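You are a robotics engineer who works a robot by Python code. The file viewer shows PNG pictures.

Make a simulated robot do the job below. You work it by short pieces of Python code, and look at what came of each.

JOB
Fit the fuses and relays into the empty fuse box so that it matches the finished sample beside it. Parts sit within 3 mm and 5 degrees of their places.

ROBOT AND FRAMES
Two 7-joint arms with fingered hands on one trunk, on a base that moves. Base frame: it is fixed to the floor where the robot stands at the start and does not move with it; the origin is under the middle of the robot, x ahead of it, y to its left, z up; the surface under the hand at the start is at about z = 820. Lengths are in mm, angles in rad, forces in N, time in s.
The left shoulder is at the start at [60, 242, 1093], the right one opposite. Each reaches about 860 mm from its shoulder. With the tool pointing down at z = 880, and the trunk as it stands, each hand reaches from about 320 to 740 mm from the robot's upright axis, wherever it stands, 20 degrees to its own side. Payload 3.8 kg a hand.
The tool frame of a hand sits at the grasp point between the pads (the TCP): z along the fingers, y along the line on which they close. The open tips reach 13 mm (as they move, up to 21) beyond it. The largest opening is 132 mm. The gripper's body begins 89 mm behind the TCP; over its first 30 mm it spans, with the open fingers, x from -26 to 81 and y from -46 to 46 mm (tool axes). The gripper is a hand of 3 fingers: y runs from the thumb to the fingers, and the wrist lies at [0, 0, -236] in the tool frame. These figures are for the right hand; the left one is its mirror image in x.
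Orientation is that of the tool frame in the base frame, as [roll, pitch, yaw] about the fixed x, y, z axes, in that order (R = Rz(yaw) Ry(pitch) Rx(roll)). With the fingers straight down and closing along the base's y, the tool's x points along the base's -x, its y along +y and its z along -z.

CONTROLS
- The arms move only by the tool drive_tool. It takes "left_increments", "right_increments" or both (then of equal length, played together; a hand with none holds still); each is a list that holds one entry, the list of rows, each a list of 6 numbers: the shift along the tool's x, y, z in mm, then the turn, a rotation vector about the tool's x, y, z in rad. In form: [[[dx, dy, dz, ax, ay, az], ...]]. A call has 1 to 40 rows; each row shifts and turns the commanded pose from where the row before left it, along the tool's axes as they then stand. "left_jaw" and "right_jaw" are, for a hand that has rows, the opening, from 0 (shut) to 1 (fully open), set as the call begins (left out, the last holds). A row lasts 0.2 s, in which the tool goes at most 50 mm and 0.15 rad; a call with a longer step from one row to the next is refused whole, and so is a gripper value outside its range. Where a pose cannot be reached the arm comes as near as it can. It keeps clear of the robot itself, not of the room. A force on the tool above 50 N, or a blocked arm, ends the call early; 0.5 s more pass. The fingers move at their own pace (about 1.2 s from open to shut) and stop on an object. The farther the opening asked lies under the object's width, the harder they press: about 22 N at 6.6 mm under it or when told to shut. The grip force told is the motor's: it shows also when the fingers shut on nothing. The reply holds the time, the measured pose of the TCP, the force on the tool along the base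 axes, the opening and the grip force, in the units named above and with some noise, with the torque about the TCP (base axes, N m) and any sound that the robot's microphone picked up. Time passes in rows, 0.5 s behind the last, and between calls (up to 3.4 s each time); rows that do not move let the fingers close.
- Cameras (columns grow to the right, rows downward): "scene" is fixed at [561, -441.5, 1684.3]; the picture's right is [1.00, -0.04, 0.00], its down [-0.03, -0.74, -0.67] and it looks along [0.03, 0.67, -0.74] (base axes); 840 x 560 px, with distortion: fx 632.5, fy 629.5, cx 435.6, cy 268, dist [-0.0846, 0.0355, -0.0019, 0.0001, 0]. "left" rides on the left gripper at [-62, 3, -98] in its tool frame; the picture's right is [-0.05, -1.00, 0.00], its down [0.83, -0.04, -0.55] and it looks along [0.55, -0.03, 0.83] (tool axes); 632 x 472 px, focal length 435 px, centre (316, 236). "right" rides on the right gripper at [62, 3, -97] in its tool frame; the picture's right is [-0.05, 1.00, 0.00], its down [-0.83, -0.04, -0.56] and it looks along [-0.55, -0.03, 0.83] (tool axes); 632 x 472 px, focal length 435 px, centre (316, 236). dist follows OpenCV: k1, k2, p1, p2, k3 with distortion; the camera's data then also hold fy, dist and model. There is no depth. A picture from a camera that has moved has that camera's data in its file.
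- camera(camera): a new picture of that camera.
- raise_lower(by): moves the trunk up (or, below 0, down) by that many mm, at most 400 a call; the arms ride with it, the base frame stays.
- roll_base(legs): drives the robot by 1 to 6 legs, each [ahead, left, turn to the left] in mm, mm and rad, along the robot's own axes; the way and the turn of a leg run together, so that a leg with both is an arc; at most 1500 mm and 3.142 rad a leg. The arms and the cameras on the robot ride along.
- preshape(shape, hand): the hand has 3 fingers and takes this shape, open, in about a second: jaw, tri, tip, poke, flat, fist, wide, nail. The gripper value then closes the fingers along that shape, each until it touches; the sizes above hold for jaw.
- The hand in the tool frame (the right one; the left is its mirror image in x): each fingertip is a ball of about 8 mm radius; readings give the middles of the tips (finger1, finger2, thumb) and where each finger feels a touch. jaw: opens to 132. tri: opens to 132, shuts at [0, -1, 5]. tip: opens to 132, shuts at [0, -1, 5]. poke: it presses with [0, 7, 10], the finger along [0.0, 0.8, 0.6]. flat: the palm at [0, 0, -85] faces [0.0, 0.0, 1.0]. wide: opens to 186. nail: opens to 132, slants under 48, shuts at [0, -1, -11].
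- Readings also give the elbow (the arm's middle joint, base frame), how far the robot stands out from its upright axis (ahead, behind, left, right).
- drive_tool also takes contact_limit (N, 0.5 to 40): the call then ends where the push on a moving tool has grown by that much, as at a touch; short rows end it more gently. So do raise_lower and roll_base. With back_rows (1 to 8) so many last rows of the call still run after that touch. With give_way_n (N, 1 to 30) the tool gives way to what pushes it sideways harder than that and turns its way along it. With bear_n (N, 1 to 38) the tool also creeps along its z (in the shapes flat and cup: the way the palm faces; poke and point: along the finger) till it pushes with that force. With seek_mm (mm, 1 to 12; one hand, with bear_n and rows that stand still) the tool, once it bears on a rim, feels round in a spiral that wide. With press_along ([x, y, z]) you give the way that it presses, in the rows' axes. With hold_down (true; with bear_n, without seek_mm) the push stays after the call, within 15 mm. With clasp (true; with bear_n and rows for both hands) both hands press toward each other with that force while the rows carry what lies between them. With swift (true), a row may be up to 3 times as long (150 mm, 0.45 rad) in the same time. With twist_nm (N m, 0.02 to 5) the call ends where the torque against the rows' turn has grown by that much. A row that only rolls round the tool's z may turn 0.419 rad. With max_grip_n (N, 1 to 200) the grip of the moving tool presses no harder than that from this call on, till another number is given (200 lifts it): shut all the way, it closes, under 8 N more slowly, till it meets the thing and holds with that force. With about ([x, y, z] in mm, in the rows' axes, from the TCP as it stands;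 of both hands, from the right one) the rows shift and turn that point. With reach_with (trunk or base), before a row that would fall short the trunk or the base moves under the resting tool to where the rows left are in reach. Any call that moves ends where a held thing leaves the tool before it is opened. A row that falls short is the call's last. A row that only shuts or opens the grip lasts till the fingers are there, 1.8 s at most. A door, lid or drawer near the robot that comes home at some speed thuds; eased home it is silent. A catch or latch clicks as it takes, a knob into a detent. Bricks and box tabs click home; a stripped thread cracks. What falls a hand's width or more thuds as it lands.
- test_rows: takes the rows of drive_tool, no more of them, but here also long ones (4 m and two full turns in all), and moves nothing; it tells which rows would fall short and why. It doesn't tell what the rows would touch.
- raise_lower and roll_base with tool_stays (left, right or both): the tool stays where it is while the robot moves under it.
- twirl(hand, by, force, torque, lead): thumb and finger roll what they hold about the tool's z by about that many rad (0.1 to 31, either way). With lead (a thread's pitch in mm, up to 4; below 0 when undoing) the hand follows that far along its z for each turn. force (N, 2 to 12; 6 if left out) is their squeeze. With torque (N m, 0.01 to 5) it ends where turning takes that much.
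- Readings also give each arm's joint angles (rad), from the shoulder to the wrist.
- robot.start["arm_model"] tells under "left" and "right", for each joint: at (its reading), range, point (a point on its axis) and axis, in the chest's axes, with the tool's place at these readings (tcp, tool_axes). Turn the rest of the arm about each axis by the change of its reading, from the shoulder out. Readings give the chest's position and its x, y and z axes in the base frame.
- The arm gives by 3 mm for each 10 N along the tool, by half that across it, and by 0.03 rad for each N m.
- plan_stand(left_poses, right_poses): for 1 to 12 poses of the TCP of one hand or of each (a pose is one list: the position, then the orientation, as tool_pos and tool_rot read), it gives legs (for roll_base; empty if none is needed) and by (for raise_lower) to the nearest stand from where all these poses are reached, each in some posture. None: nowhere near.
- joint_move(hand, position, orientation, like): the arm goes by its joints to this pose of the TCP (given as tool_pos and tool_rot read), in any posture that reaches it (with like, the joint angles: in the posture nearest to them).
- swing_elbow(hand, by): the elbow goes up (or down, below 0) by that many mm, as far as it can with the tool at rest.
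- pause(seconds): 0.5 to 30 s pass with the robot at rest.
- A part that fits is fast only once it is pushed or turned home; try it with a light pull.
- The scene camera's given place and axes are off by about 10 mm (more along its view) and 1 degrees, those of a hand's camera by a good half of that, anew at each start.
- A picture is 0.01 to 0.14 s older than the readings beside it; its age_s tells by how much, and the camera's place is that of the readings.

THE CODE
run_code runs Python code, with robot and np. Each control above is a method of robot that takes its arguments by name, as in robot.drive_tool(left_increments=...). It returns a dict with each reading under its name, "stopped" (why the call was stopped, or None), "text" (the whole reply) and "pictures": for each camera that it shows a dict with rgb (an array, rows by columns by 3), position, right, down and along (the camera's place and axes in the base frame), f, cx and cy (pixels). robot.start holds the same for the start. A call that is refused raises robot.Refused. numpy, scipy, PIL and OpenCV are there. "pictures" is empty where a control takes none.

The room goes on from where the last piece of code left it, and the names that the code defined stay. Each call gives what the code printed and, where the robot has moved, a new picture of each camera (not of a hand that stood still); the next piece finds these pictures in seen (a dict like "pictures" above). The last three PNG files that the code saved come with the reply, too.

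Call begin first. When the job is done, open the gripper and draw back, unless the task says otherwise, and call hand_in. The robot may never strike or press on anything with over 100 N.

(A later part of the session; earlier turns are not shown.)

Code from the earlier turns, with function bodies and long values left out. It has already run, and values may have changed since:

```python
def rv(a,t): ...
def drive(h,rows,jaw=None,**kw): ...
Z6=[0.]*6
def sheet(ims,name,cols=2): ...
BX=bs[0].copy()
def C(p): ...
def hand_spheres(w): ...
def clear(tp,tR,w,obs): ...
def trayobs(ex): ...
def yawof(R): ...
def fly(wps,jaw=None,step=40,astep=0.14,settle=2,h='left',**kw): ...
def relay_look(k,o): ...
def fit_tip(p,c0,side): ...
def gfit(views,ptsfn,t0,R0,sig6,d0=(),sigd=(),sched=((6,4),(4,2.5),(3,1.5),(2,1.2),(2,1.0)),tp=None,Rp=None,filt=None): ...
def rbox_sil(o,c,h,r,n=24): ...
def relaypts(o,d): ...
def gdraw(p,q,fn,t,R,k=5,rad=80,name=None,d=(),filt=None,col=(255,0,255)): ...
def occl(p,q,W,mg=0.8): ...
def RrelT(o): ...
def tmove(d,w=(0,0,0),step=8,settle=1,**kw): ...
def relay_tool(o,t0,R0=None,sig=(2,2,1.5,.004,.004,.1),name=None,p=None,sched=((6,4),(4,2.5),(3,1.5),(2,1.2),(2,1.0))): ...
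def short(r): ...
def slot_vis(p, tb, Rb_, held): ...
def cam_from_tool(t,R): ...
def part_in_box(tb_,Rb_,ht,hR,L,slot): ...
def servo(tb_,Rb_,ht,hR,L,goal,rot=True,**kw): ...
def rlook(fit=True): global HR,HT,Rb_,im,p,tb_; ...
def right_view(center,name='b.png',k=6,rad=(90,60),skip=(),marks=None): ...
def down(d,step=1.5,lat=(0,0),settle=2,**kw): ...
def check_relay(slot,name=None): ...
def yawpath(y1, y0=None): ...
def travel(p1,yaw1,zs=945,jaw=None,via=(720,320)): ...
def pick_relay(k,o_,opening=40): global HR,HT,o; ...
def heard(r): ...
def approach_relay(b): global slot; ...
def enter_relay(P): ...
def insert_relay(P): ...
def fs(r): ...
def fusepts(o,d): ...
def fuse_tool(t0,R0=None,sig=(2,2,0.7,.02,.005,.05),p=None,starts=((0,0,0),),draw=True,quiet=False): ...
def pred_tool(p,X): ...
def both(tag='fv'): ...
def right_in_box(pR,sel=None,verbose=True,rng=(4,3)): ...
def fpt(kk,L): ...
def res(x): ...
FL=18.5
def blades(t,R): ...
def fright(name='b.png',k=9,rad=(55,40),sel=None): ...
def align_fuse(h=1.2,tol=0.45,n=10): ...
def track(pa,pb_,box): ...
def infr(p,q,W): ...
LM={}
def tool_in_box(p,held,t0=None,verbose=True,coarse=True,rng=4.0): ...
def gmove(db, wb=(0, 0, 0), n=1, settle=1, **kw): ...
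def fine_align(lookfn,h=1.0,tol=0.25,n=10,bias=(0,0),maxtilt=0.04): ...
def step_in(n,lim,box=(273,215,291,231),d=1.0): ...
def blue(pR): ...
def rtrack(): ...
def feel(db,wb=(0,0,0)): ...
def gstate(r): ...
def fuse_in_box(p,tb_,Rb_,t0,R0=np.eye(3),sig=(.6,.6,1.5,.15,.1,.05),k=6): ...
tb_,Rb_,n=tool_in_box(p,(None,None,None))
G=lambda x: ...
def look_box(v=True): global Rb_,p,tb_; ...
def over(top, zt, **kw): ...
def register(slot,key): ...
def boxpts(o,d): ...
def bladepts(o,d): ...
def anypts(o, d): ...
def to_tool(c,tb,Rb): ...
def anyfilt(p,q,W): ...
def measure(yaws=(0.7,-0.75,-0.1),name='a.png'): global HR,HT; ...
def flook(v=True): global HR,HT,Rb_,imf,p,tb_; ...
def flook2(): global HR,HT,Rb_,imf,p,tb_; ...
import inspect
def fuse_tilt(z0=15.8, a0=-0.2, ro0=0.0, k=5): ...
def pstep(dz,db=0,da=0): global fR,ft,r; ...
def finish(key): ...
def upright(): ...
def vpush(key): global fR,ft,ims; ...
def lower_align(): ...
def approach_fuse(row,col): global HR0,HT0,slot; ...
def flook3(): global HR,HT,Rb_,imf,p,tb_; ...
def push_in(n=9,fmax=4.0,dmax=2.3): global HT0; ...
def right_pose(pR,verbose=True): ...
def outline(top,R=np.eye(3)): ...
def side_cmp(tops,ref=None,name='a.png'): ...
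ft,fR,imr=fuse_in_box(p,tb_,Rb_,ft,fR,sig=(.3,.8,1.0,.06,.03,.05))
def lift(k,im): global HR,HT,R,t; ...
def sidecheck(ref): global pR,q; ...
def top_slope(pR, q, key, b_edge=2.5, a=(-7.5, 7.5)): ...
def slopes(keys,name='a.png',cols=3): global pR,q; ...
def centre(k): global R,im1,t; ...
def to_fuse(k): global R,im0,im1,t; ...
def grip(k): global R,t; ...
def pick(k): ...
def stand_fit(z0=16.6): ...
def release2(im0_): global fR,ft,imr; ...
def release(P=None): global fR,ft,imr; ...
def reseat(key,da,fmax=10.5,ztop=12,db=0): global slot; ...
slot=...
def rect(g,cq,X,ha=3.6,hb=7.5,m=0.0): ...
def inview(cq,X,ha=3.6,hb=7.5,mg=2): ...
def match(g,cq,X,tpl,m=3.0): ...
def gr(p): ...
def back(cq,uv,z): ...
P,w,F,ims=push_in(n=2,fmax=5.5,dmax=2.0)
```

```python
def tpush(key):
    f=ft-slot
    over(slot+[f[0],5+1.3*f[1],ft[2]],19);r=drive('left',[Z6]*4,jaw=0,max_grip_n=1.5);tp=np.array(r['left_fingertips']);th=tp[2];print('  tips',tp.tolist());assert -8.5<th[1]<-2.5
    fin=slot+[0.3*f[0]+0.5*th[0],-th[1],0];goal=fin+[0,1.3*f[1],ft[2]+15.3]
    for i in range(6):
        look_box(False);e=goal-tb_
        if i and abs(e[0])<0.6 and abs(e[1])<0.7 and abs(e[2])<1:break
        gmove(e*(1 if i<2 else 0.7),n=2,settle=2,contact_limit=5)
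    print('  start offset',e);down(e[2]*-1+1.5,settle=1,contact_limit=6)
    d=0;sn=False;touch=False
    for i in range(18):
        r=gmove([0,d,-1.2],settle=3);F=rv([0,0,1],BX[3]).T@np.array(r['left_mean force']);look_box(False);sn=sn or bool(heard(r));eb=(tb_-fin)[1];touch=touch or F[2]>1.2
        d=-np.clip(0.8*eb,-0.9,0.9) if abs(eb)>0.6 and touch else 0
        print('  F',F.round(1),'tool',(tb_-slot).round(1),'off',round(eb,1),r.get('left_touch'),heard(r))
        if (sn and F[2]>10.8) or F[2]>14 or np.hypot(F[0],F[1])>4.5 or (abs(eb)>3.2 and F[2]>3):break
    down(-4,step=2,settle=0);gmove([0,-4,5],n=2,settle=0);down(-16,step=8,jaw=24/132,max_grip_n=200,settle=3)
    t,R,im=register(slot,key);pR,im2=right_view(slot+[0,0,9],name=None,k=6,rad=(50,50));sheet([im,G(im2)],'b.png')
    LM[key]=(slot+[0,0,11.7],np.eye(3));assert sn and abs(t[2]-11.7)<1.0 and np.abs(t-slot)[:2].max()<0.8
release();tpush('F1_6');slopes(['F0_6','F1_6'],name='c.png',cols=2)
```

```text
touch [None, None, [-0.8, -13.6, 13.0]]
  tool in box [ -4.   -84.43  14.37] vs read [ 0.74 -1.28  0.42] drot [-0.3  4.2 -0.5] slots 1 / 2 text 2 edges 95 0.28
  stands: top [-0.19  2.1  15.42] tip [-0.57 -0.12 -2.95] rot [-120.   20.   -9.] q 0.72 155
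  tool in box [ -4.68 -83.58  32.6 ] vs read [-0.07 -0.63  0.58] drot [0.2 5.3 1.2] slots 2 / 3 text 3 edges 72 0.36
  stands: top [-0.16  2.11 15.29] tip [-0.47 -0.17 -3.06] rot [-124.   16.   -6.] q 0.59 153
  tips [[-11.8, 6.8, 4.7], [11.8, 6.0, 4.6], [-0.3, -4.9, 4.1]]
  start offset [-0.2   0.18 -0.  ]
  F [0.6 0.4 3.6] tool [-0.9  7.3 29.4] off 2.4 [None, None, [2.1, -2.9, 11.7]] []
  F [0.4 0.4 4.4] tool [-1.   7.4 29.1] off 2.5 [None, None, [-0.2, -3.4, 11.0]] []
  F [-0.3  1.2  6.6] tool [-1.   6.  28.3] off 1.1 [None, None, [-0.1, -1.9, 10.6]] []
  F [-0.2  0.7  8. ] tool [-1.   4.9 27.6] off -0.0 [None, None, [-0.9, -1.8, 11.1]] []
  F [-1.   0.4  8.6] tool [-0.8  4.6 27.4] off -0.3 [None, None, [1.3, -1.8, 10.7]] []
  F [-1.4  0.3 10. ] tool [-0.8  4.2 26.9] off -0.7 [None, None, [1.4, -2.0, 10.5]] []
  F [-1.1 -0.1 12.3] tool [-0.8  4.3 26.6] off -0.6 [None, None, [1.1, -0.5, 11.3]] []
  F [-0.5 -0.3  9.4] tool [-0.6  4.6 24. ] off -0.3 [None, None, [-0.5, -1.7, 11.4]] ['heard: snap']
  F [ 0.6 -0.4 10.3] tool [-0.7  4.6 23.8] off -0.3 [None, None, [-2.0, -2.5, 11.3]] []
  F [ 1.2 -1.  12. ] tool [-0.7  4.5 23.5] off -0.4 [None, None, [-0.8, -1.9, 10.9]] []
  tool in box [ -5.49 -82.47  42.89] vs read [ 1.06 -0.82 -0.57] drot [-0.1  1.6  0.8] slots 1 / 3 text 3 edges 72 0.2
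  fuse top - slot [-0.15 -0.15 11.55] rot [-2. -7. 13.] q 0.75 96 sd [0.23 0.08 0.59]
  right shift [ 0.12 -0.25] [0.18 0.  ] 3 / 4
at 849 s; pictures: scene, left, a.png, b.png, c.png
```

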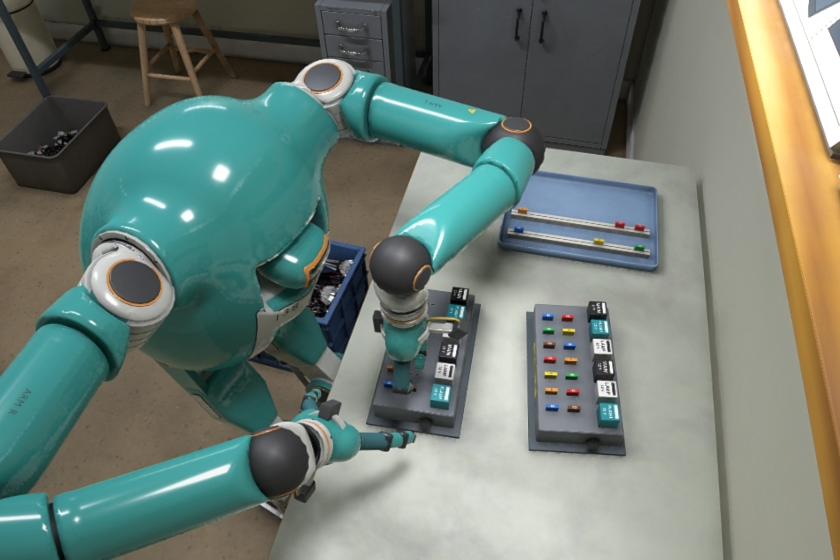

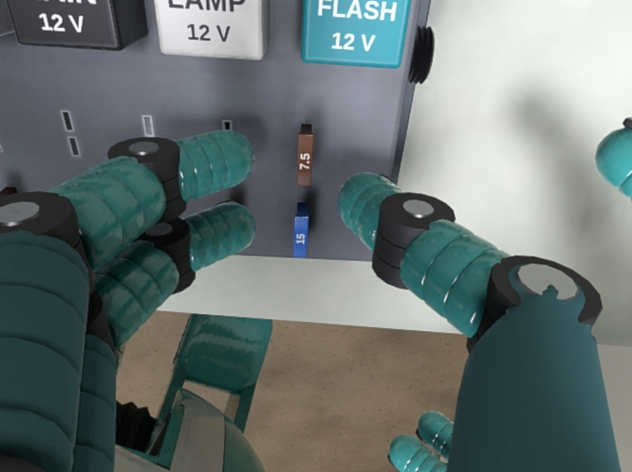

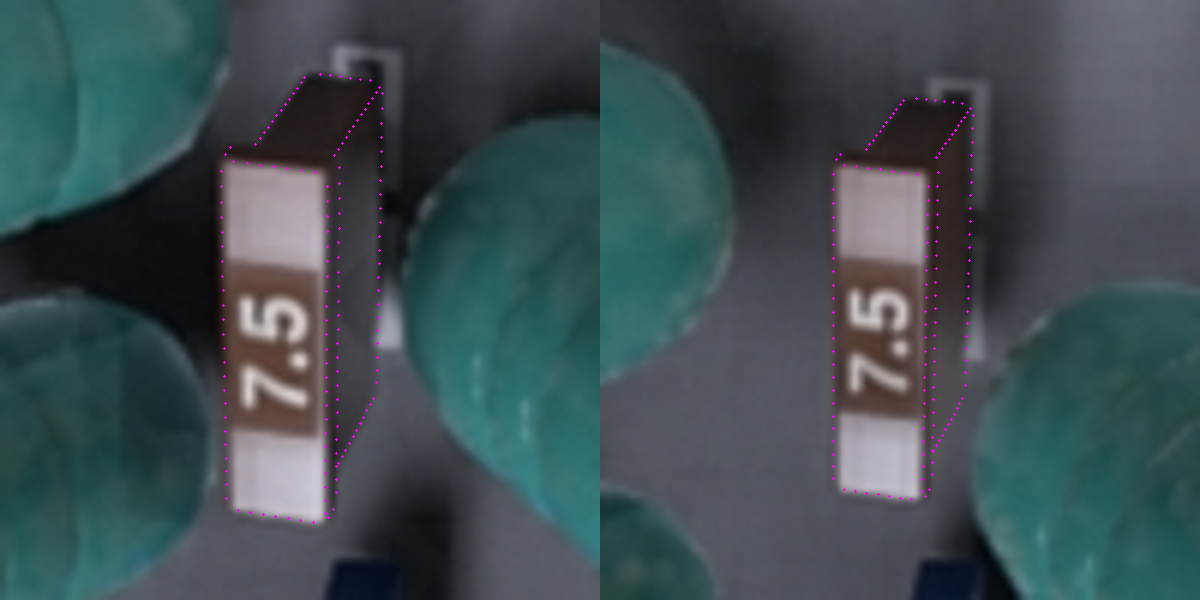

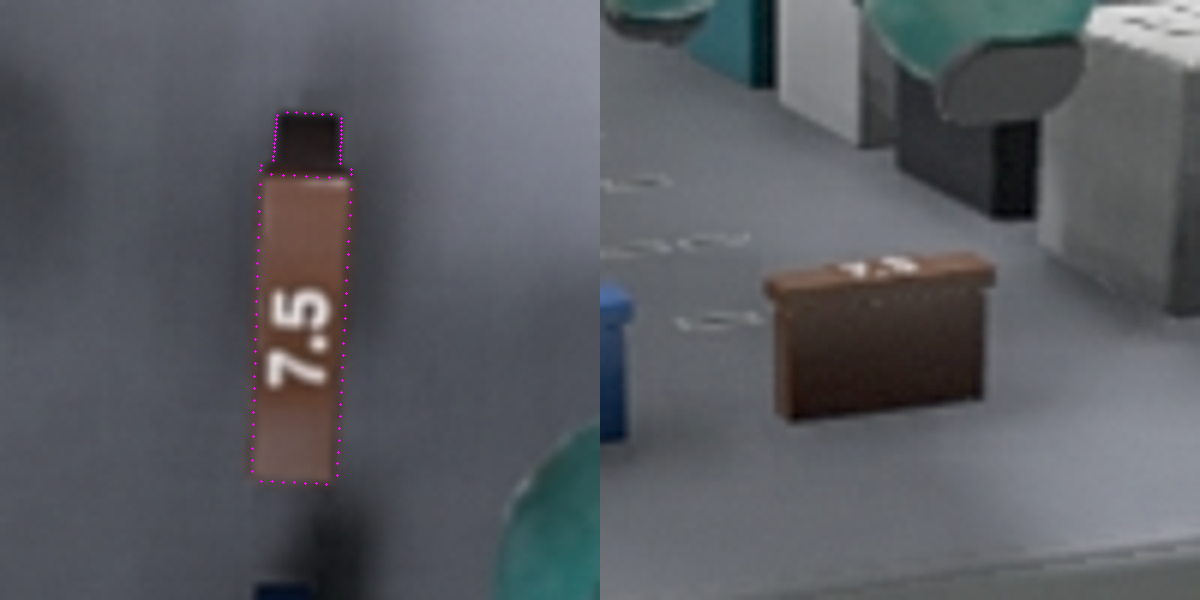

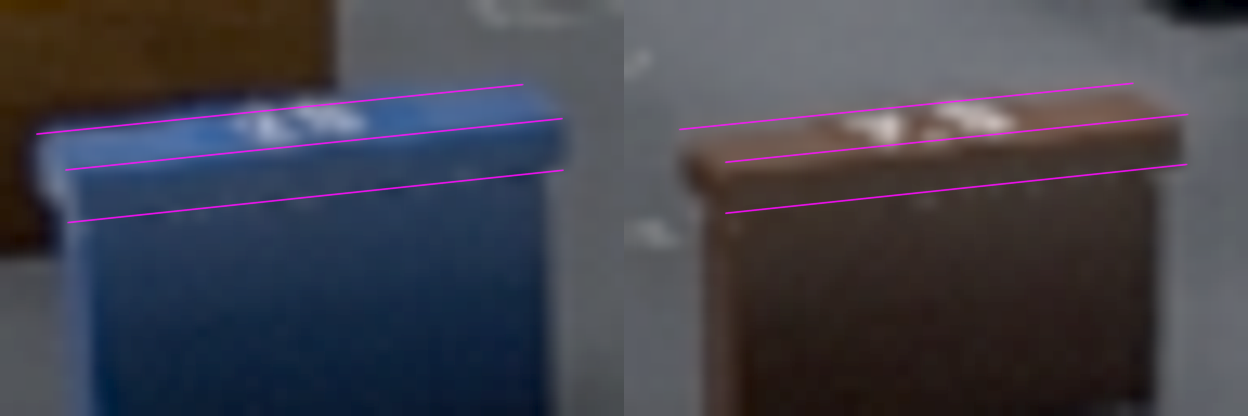

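```python
s_=inspect.getsource(tpush)
s_=s_.replace("eb=(tb_-fin)[1];","ty=r['left_fingertips'][2][1];eb=(tb_-slot)[1]+ty+0.3;").replace("'off',round(eb,1),","'thumb y',ty,'off',round(eb,1),")
exec(s_);TPS=s_
pick('r6');measure()
```

```text
fuse in tool [-0.77 -1.28 26.81] rot mrad [-2. -3. -2.] q 0.7 96 tip [-0.83 -1.24 45.31] sd [0.26 0.05 0.53] [11.  5.  7.]
  fuse in tool [ 0.88  0.08 11.8 ] rot mrad [ -5.  -3. -10.] q 0.6 96 tip [ 0.82  0.18 30.3 ] sd [0.28 0.05 0.51] [10.  5.  6.]
  fuse in tool [1.65 0.77 0.77] rot mrad [-1. -3.  4.] q 0.61 98 tip [ 1.59  0.79 19.27] sd [0.28 0.05 0.49] [10.  5.  6.]
  fuse in tool [1.76 0.67 2.16] rot mrad [-9. -2. -9.] q 0.64 103 tip [ 1.72  0.84 20.66] sd [0.29 0.05 0.49] [8. 5. 6.]
  fuse in tool [ 0.98 -0.28  0.19] rot mrad [ -2.  -2. -11.] q 0.64 98 tip [ 0.93 -0.25 18.69] sd [0.29 0.04 0.53] [10.  5.  6.]
  fuse in tool [0.59 1.16 2.14] rot mrad [-12.  -2.  -6.] q 0.62 103 tip [ 0.55  1.39 20.64] sd [0.27 0.04 0.49] [9. 5. 6.]
  fuse in tool [ 1.13 -0.22  1.3 ] rot mrad [ -1.  -3. -10.] q 0.69 98 tip [ 1.07 -0.2  19.8 ] sd [0.29 0.05 0.53] [10.  5.  7.]
[[-8.2, 3.6, 4.0], [9.8, 3.1, 4.0], [-0.2, -2.2, 3.8]] 4.7
  fuse in tool [1.7  1.31 1.42] rot mrad [  8. -14. -47.] q 0.55 100 tip [ 1.44  1.17 19.92] sd [0.33 0.06 0.58] [10. 14. 10.]
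[[-9.0, 2.9, 3.6], [9.8, 2.8, 4.0], [0.7, -1.8, 2.9]] 4.5
  fuse in tool [1.87 0.57 1.22] rot mrad [ 62.   9. -96.] q 0.65 95 tip [ 1.99 -0.59 19.68] sd [0.28 0.06 0.49] [10. 12.  9.]
  tool in box [-43.8  -74.29  56.45] vs read [1.01 0.   0.33] drot [0.5 2.8 0.4] slots 1 / 1 text 0 edges 254 0.2
  right shift [0.06 0.12] [0.06 0.05] 4 / 4
  tool in box [-48.19 -72.89  55.86] vs read [-0.78 -1.11  0.16] drot [-0.8 -1.  -2.5] slots 3 / 3 text 0 edges 123 0.22
  right shift [0. 0.] [0.06 0.  ] 3 / 4
  tool in box [-46.45 -73.21  56.28] vs read [ 0.78 -1.07 -0.9 ] drot [-1.2  1.3  0.3] slots 3 / 4 text 0 edges 302 0.22
  right shift [0. 0.] [0.06 0.  ] 3 / 4
  fuse in tool [2.15 0.87 1.21] rot mrad [ 34.   9. -99.] q 0.44 91 tip [ 2.28  0.23 19.7 ] sd [0.24 0.09 0.42] [17.  8. 14.]
  MEASURED [ 1.31  0.75 -0.31] [ 28.   3. -90.] tip [ 1.33  0.24 18.19] q 0.52 147
at 870 s; pictures: scene, left, b.png, a.png
```

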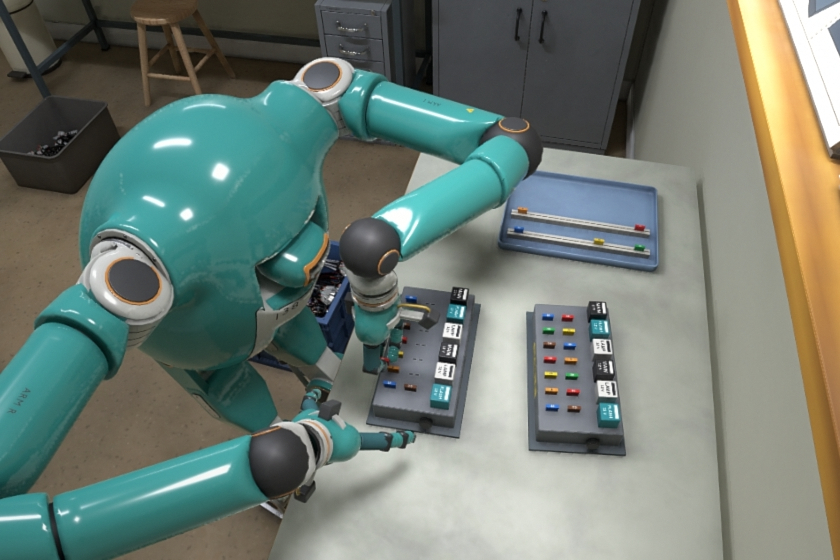

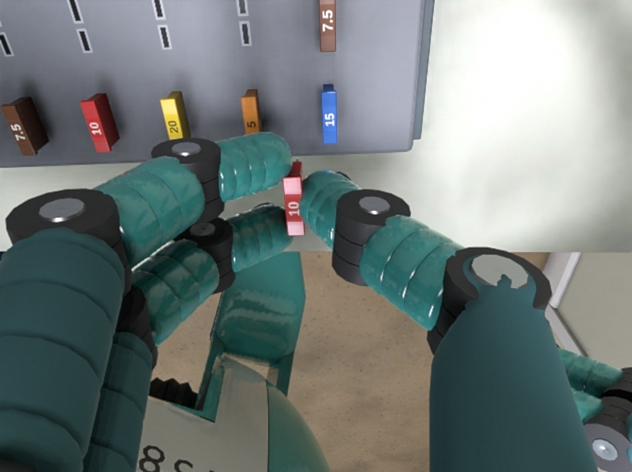

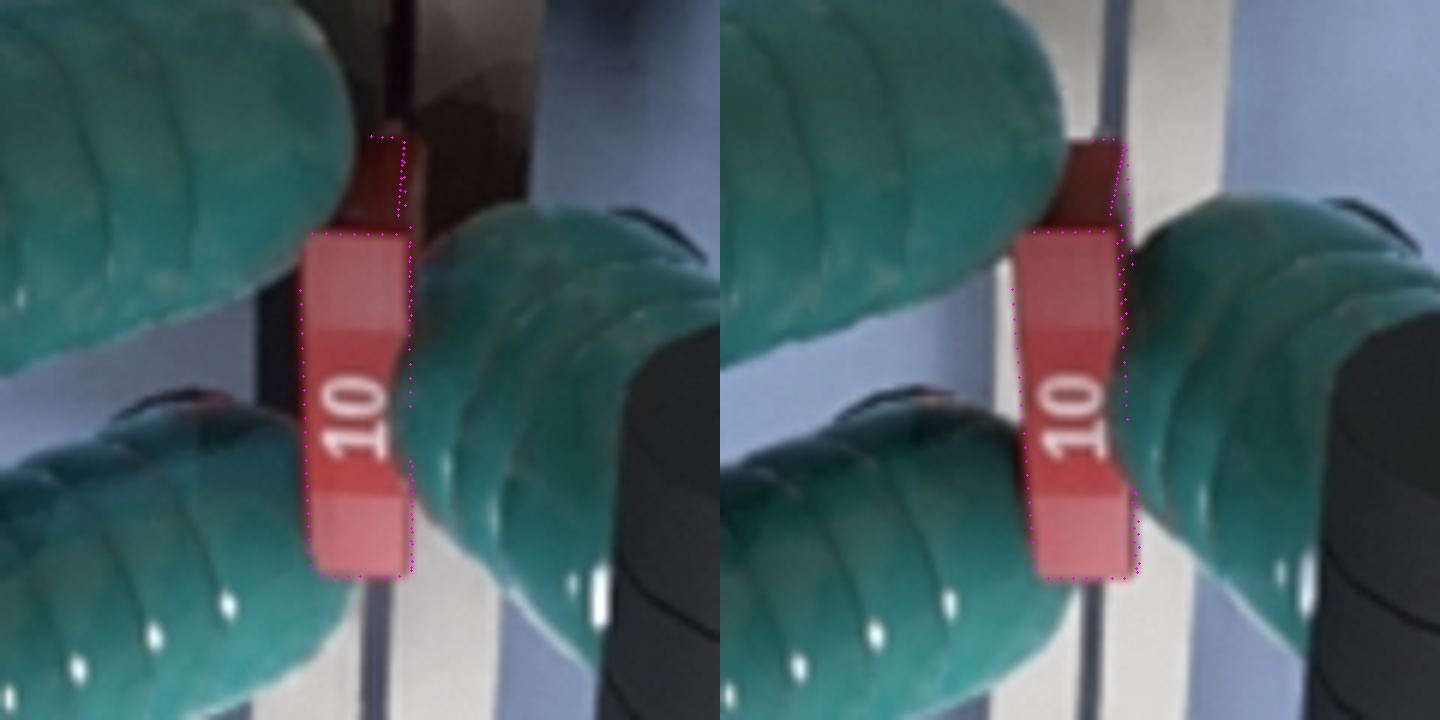

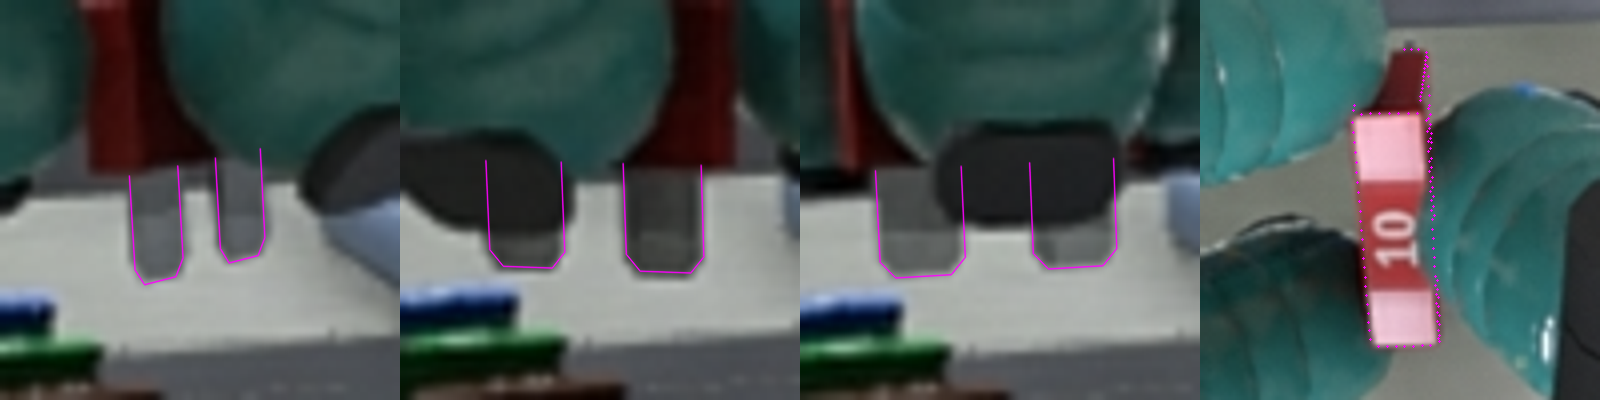

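```python
P=approach_fuse(1,5)
assert np.abs(P-slot)[:2].max()<0.6
P,w,F,ims=push_in(fmax=5,dmax=2.0)
sheet(ims[-3:],'b.png',3);sidecheck('F1_6')
```

```text
tool in box [ -2.43 -58.21  33.8 ] vs read [-0.4  -1.07 -0.81] drot [ 1.9  3.3 -0.6] slots 1 / 1 text 3 edges 90 0.23
  TIP [ 2.37 -0.99 15.62] rot [ 17.  -4. -15.] | hand drift [0.04 0.05 0.01] [-10.  -0.  10.] q 0.53 slots 4 e 0.23
  tool in box [ -2.43 -58.22  33.8 ] vs read [-0.4  -1.07 -0.8 ] drot [ 1.8  3.2 -0.6] slots 1 / 1 text 3 edges 90 0.25
  TIP [ 2.38 -0.99 15.62] rot [ 16.  -4. -16.] | hand drift [0.04 0.06 0.01] [-10.  -1.  11.] q 0.55 slots 4 e 0.25
  tool in box [ -5.39 -56.75  26.91] vs read [ 0.71 -0.12 -0.37] drot [ 1.8  1.4 -0.4] slots 1 / 1 text 3 edges 95 0.2
  TIP [-0.7   0.01  8.72] rot [-7.  1.  5.] | hand drift [0.05 0.05 0.01] [-5. -1.  8.] q 0.49 slots 4 e 0.2
  TIP [-0.59  0.14  2.85] rot [-13.   2.  19.] | hand drift [0.07 0.03 0.01] [ 1. -1. -6.] q 0.38 slots 4 e 0.24
  TIP [-0.05  0.08  2.6 ] rot [-16. -25.   4.] | hand drift [0.08 0.01 0.01] [ -0.  -1. -10.] q 0.39 slots 4 e 0.29
  TIP [0.25 0.19 1.55] rot [-20. -25.   4.] | hand drift [0.06 0.01 0.01] [  3.  -2. -10.] q 0.41 slots 4 e 0.27
  TIP [-0.23  0.48  2.77] rot [21. -1. -1.] | hand drift [0.07 0.06 0.01] [ 3. -2. -4.] q 0.43 slots 4 e 0.27
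  TIP [ 0.08 -0.63  1.66] rot [ -7. -15.   2.] | hand drift [0.09 0.04 0.01] [ 3. -1. -7.] q 0.45 slots 4 e 0.29
  TIP [-0.17 -0.65  2.66] rot [27. -9. -3.] | hand drift [0.09 0.08 0.01] [ 5. -1. -3.] q 0.48 slots 4 e 0.3
  TIP [0.29 0.51 2.86] rot [-1. 23. -2.] | hand drift [0.09 0.06 0.01] [ 3. -2. -4.] q 0.46 slots 4 e 0.21
  TIP [ 0.15 -0.43  1.9 ] rot [-27. -18.   2.] | hand drift [0.12 0.03 0.01] [13. -2. -8.] q 0.4 slots 4 e 0.26
  TIP [ 0.16 -0.42  1.9 ] rot [-27. -18.  -0.] | hand drift [0.11 0.04 0.01] [13. -2. -6.] q 0.41 slots 4 e 0.24
  TIP [-0.43  0.58  2.92] rot [ 4. -4.  1.] | hand drift [0.12 0.06 0.01] [ 5. -2. -8.] q 0.43 slots 4 e 0.24
  TIP [0.18 0.32 1.9 ] rot [ 25. -19.   4.] | hand drift [0.1  0.18 0.01] [  6.  -2. -11.] q 0.34 slots 4 e 0.28
  TOP [ 0.  -0.9 19.9] TIP [ 0.6 -0.7  1.4] rot [ 11. -31.  22.] | drift [ 0.   0.  -0.5] q 0.41 tool [ 1.4 -1.9 19.1] F [-0.3 -0.4 -0.2] [] 
  TOP [-0.2  0.2 19.4] TIP [0.1 0.4 0.9] rot [ 13. -12.  -4.] | drift [ 0.   0.2 -0.8] q 0.33 tool [ 1.2 -1.  18.3] F [-0.1 -0.1  0.7] [] 
  TOP [ 0.6  0.2 19.1] TIP [1.2 0.8 0.7] rot [ 31. -31. -14.] | drift [ 0.   0.2 -1.4] q 0.31 tool [ 2.  -0.9 17.4] F [-0.  -0.3  1. ] [] 
  TOP [ 0.2  0.2 18. ] TIP [ 0.5  0.5 -0.5] rot [ 17. -16.  -8.] | drift [ 0.   0.3 -1.2] q 0.37 tool [ 1.5 -1.1 16.5] F [ 0.3 -0.2  2. ] [] 
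  TOP [ 0.1 -0.9 17.9] TIP [ 0.4 -0.4 -0.6] rot [ 24. -13.   7.] | drift [-0.   0.  -1.7] q 0.53 tool [ 1.5 -1.8 15.9] F [0.1 0.6 2.5] [] 
  TOP [ 0.1 -0.7 17.6] TIP [ 0.3 -0.3 -0.9] rot [ 19. -14.   0.] | drift [ 0.   0.2 -2.3] q 0.44 tool [ 1.4 -1.7 14.9] F [-0.   0.7  3.5] [] 
  right shift [-0.25 -0.06] [0.14 0.2 ] 4 / 4
at 883 s; pictures: scene, left, b.png, a.png
```

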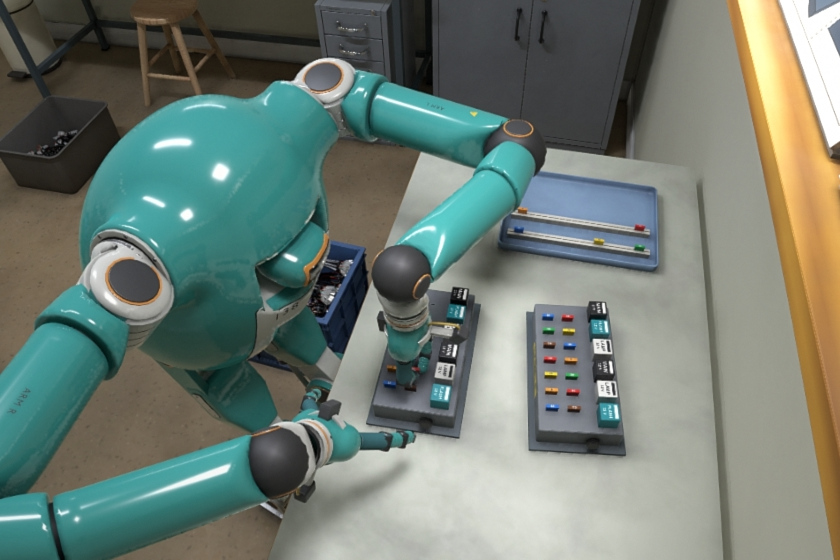

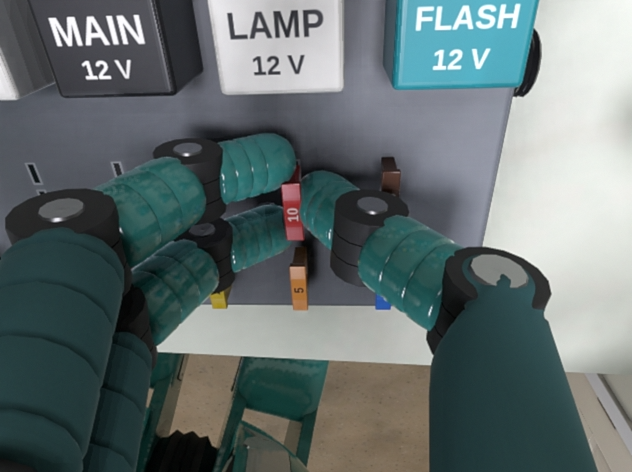

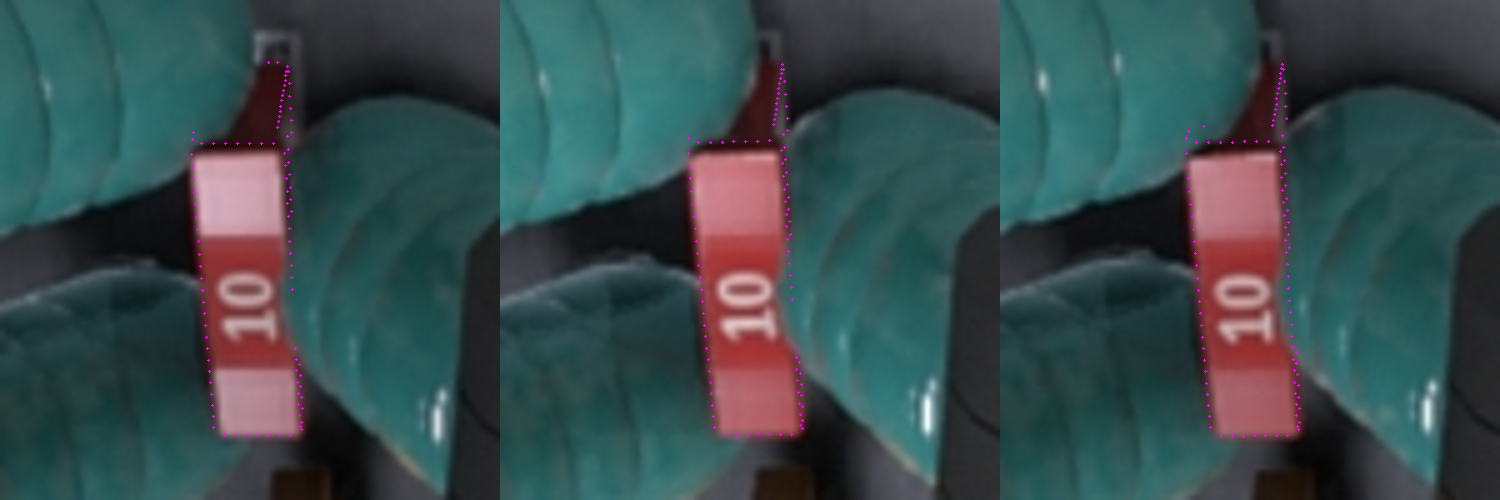

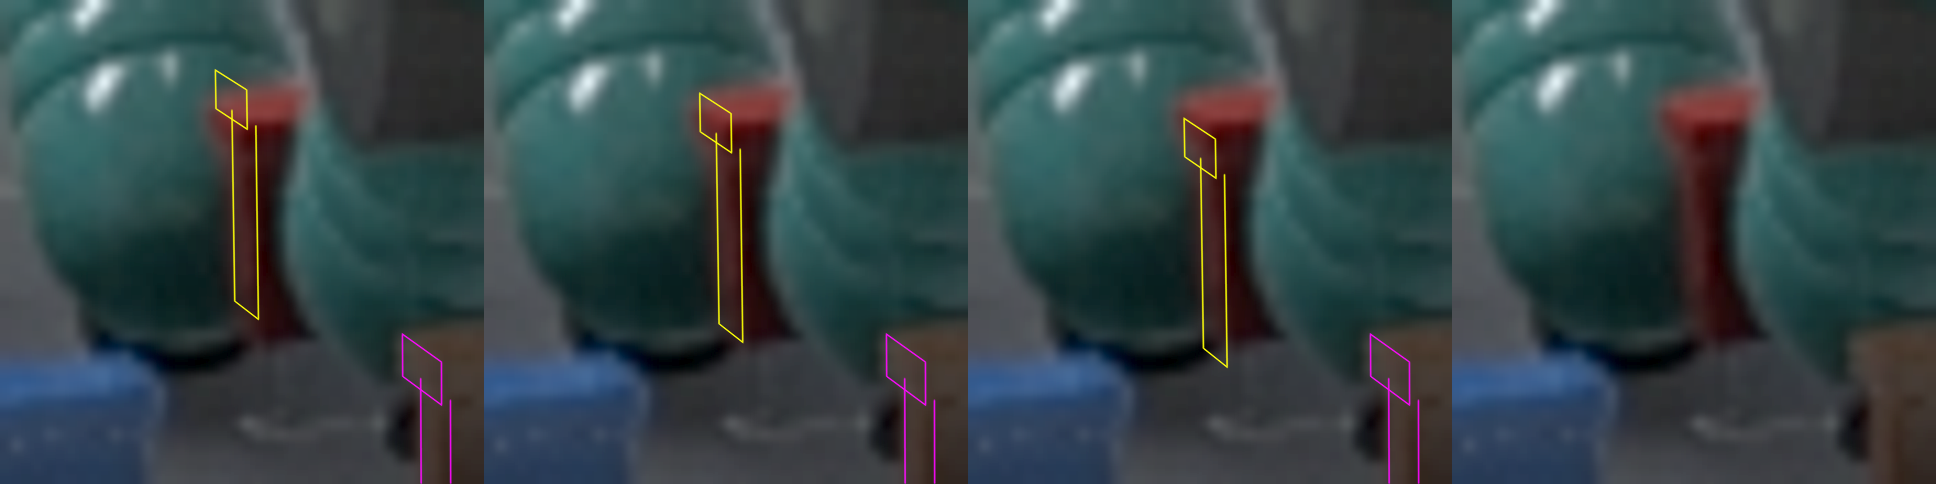

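```python
release();tpush('F1_5');slopes(['F1_6','F1_5'],name='c.png',cols=2)
```

```text
touch [None, None, [-1.2, -25.3, 3.1]]
  tool in box [ -4.56 -57.76  15.44] vs read [ 1.17 -0.83 -0.35] drot [-1.   2.6 -0.2] slots 0 / 2 text 3 edges 151 0.21
  stands: top [-0.31 -0.5  16.97] tip [-0.29 -0.12 -1.52] rot [21. -1. -3.] q 0.53 148
Traceback (most recent call last):
  File "code152", line 1, in <module>
    release();tpush('F1_5');slopes(['F1_6','F1_5'],name='c.png',cols=2)
    ~~~~~~~^^
  File "code138", line 11, in release
    assert not tc and 14.5<ft[2]<17.9 and abs((ft-slot)[1])<2.6 and abs((ft+fR@[0,0,-FL]-slot)[1])<1.3
           ^^^^^^^^^^^^^^^^^^^^^^^^^^^^^^^^^^^^^^^^^^^^^^^^^^^^^^^^^^^^^^^^^^^^^^^^^^^^^^^^^^^^^^^^^^^
AssertionError
at 885 s; pictures: scene, left, a.png
```

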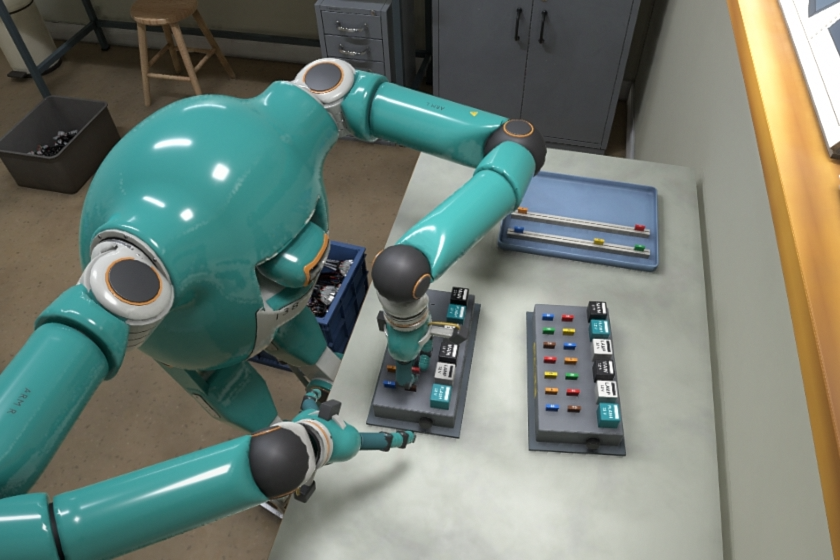

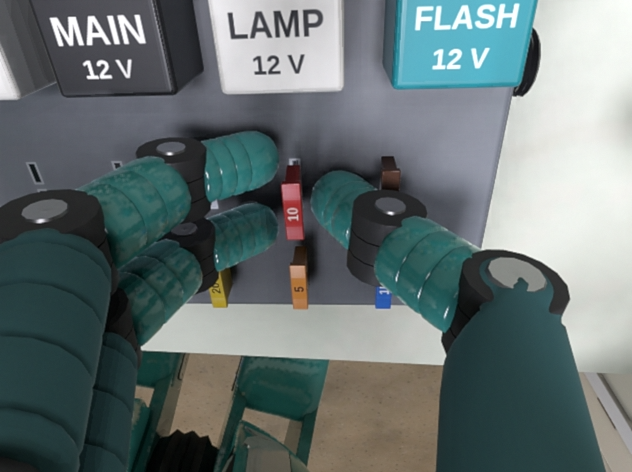

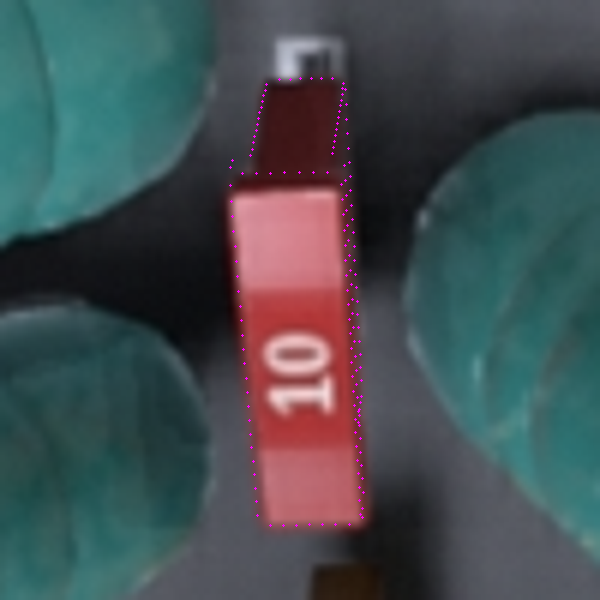

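```python
r=robot.pause(seconds=0.5);print(r['left_mean force'],r.get('left_touch'))
def release2(im0_):
    global ft,fR,imr
    r=down(-3,step=1.5,settle=1);r=down(-15.5,step=4.5,settle=2)
    look_box();ft,fR,imr=stand_fit(ft[2]);sheet([im0_,imr],'a.png')
    assert abs((ft-slot)[1])<2.6 and 14.5<ft[2]<18
def release(P=None):
    global ft,fR,imr
    r=drive('left',[Z6]*1,jaw=0,max_grip_n=1)
    r=down(-2.2,step=2.2,settle=2,jaw=8.5/132,max_grip_n=5);tc=[x for x in (r.get('left_touch') or []) if x is not None and x[2]<11 and abs(x[1])<10];print('touch',r.get('left_touch'),r['left_grip_width'])
    look_box();ft,fR,im0_=stand_fit();sheet([im0_],'a.png',1)
    assert not tc and 14.5<ft[2]<17.9 and abs((ft-slot)[1])<2.6 and abs((ft+fR@[0,0,-FL]-slot)[1])<1.3
    release2(im0_)
release2(stand_fit()[2]);tpush('F1_5');slopes(['F1_6','F1_5'],name='c.png',cols=2)
```

```text
[-0.08, 0.56, 0.09] [None, None, [-1.0, -25.2, 3.0]]
  stands: top [-0.31 -0.5  16.97] tip [-0.29 -0.12 -1.52] rot [21. -1. -3.] q 0.53 148
  tool in box [ -4.51 -57.48  33.1 ] vs read [ 0.7   0.26 -0.17] drot [3.7 0.8 1.4] slots 1 / 3 text 3 edges 115 0.27
  stands: top [-0.15 -0.53 17.1 ] tip [ 0.04  0.15 -1.38] rot [ 37. -10.   2.] q 0.57 145
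  tips [[-12.0, 3.5, 5.0], [10.8, 5.1, 5.0], [0.1, -7.1, 3.2]]
  start offset [ 0.46  0.48 -0.94]
  F [0.4 0.1 2. ] tool [-0.2  5.6 30.9] thumb y -6.6 off -0.7 [None, None, [-5.7, -6.6, 12.6]] []
  F [ 1.1 -0.   4.6] tool [-0.2  5.7 30. ] thumb y -5.8 off 0.2 [None, None, [-5.3, -5.8, 11.4]] []
  F [ 0.8 -0.1  6.3] tool [-0.3  6.3 29.5] thumb y -5.8 off 0.8 [None, None, [-3.0, -5.8, 11.8]] []
  F [ 0.1 -0.8  6.8] tool [-0.2  4.8 29.2] thumb y -5.8 off -0.7 [None, None, [-0.4, -6.6, 12.5]] []
  F [ 0.3 -0.2  7.6] tool [-0.5  5.2 28.2] thumb y -5.8 off -0.3 [None, None, [-2.1, -6.7, 11.9]] []
  F [ 0.6 -0.2  8.7] tool [-0.6  5.6 27.6] thumb y -4.6 off 1.3 [None, None, [-1.8, -6.1, 12.1]] []
  F [ 0.1 -0.2  7.1] tool [-0.5  5.  25.7] thumb y -5.8 off -0.5 [None, None, [-1.0, -4.9, 12.1]] ['heard: snap']
  F [ 0.2 -0.1  6.9] tool [-0.6  4.8 24.4] thumb y -4.5 off 0.6 [None, None, [-1.8, -4.9, 12.2]] []
  F [ 0.3 -0.2  8.7] tool [-0.5  4.3 24.1] thumb y -4.9 off -0.3 [None, None, [-0.8, -4.6, 11.6]] []
  F [ 0.2  0.1 10. ] tool [-0.5  3.5 23.7] thumb y -4.9 off -1.1 [None, None, [0.2, -4.6, 11.7]] []
  F [ 0.9 -0.7 12.4] tool [-0.5  3.3 23.4] thumb y -3.8 off -0.2 [None, None, [-1.1, -4.4, 10.8]] []
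  tool in box [ -6.02 -54.41  42.91] vs read [ 0.1  -0.12  0.21] drot [1.7 1.4 0.3] slots 1 / 3 text 3 edges 126 0.21
  fuse top - slot [ 0.13 -0.1  11.55] rot [ 2. -2.  6.] q 0.94 96 sd [0.22 0.05 0.51]
  right shift [ 0.   -0.25] [0.06 0.06] 3 / 4
at 904 s; pictures: scene, left, a.png, b.png, c.png
```

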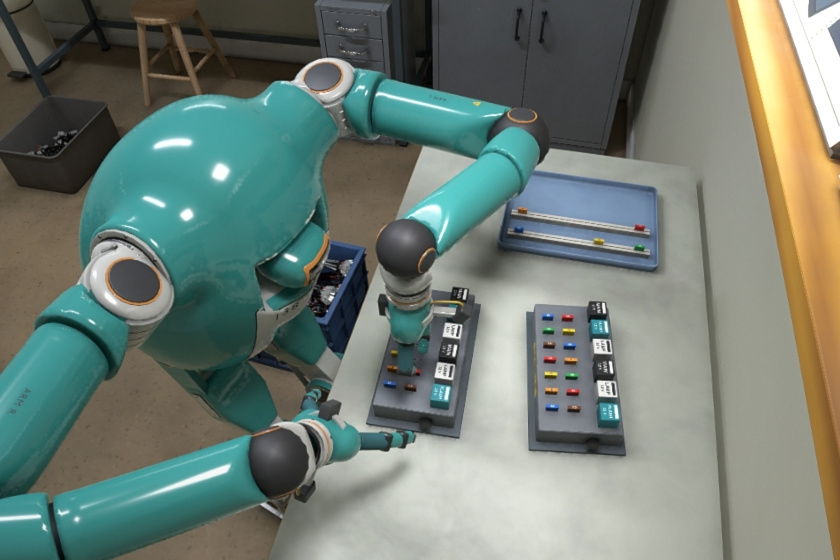

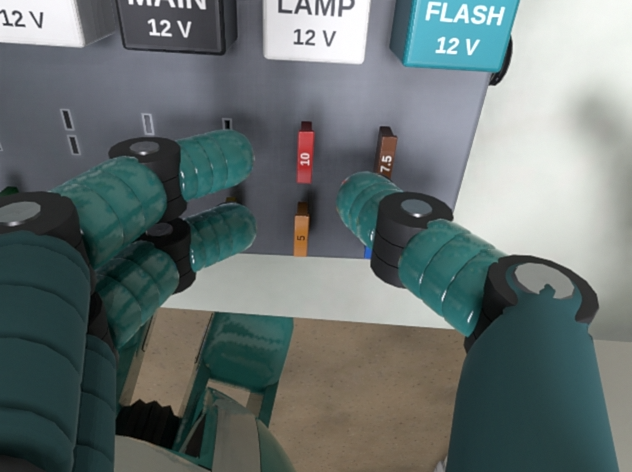

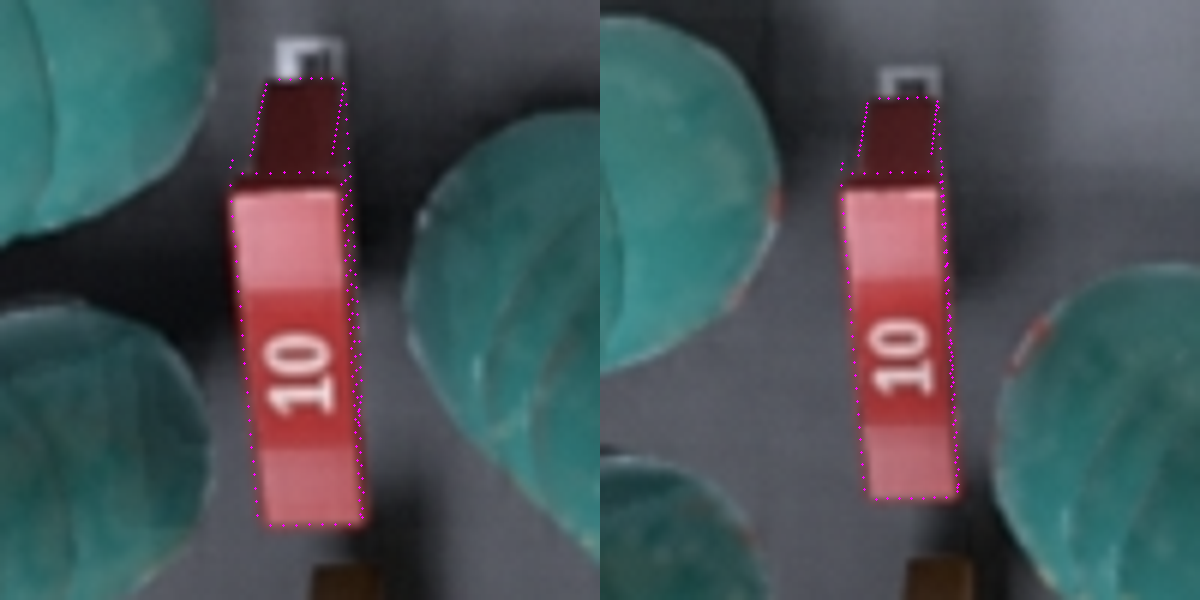

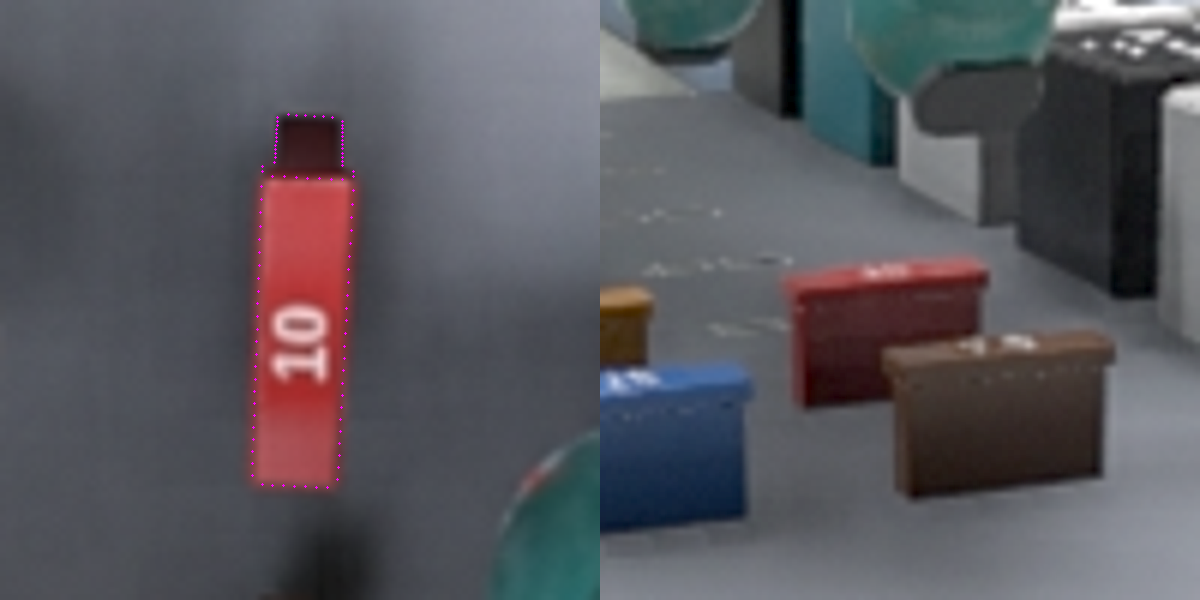

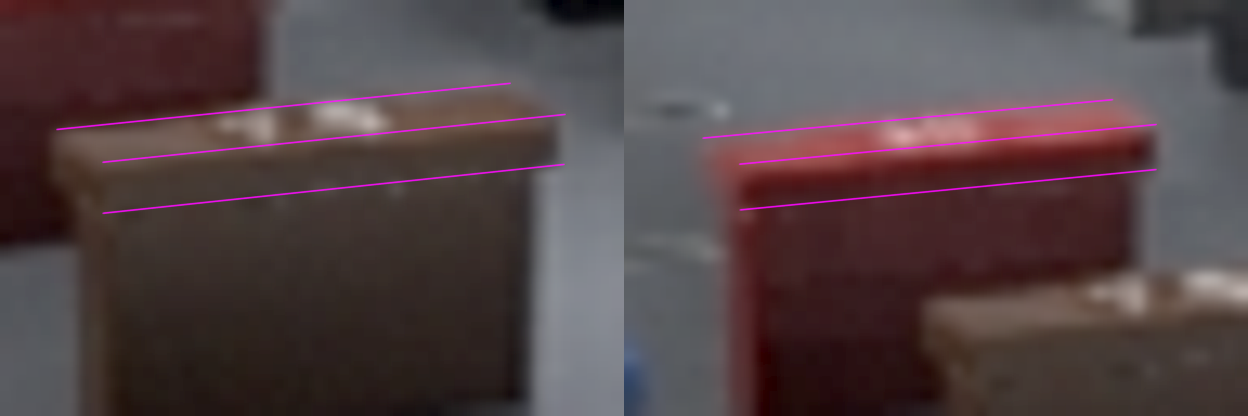

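```python
pick('g7');measure()
```

```text
fuse in tool [-0.2  -2.24 25.84] rot mrad [-7. -1.  2.] q 0.69 100 tip [-0.22 -2.11 44.34] sd [0.25 0.05 0.53] [9. 5. 7.]
  fuse in tool [ 0.69 -0.41 11.57] rot mrad [ 6. -1.  8.] q 0.58 96 tip [ 0.66 -0.52 30.07] sd [0.27 0.05 0.55] [11.  5.  6.]
  fuse in tool [2.25 0.88 3.02] rot mrad [-15.  -1.  -0.] q 0.7 98 tip [ 2.23  1.16 21.52] sd [0.26 0.04 0.47] [9. 5. 6.]
  fuse in tool [1.09 0.87 1.83] rot mrad [-11.  -1.  -2.] q 0.67 98 tip [ 1.07  1.06 20.33] sd [0.25 0.04 0.48] [10.  5.  6.]
  fuse in tool [ 1.23 -0.09  2.42] rot mrad [-16.  -1.  -0.] q 0.78 98 tip [ 1.21  0.22 20.92] sd [0.26 0.04 0.46] [9. 5. 6.]
  fuse in tool [ 0.92 -0.03  0.91] rot mrad [-10.  -1.  -4.] q 0.7 98 tip [ 0.9   0.15 19.41] sd [0.26 0.04 0.48] [9. 5. 6.]
[[-9.4, 3.2, 4.6], [8.9, 3.4, 3.7], [0.1, -2.3, 2.6]] 4.9
  fuse in tool [1.57 1.36 0.76] rot mrad [ 80. -14.   0.] q 0.6 96 tip [ 1.31 -0.11 19.2 ] sd [0.33 0.06 0.57] [15. 13.  9.]
[[-9.8, 2.4, 4.2], [9.1, 3.4, 3.4], [0.2, -2.3, 2.6]] 5.5
  fuse in tool [1.54 1.37 0.67] rot mrad [ 67. -20.   5.] q 0.79 98 tip [ 1.18  0.13 19.13] sd [0.28 0.07 0.49] [10. 11.  8.]
  tool in box [-45.82 -71.55  54.8 ] vs read [ 0.89 -0.62 -0.14] drot [-0.9 -0.  -0.9] slots 0 / 0 text 0 edges 295 0.2
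  right shift [0.   0.12] [0.05 0.  ] 4 / 4
  tool in box [-47.99 -72.29  56.3 ] vs read [-0.67 -0.89 -0.12] drot [-3.3 -1.9 -2.1] slots 3 / 3 text 0 edges 184 0.26
  right shift [0. 0.] [0.   0.06] 3 / 4
  tool in box [-45.49 -70.81  55.93] vs read [ 0.19 -0.89  0.97] drot [-0.8  0.7  1.6] slots 2 / 5 text 0 edges 353 0.23
  right shift [0.12 0.12] [0.06 0.  ] 3 / 4
  fuse in tool [1.24 1.17 0.55] rot mrad [ 68. -17.  25.] q 0.58 92 tip [ 0.95 -0.09 19.01] sd [0.24 0.07 0.4 ] [12.  8. 11.]
  MEASURED [1.53 1.25 2.4 ] [  65. -108.   51.] tip [-0.44  0.   20.76] q 0.39 157
at 924 s; pictures: scene, left, b.png, a.png
```

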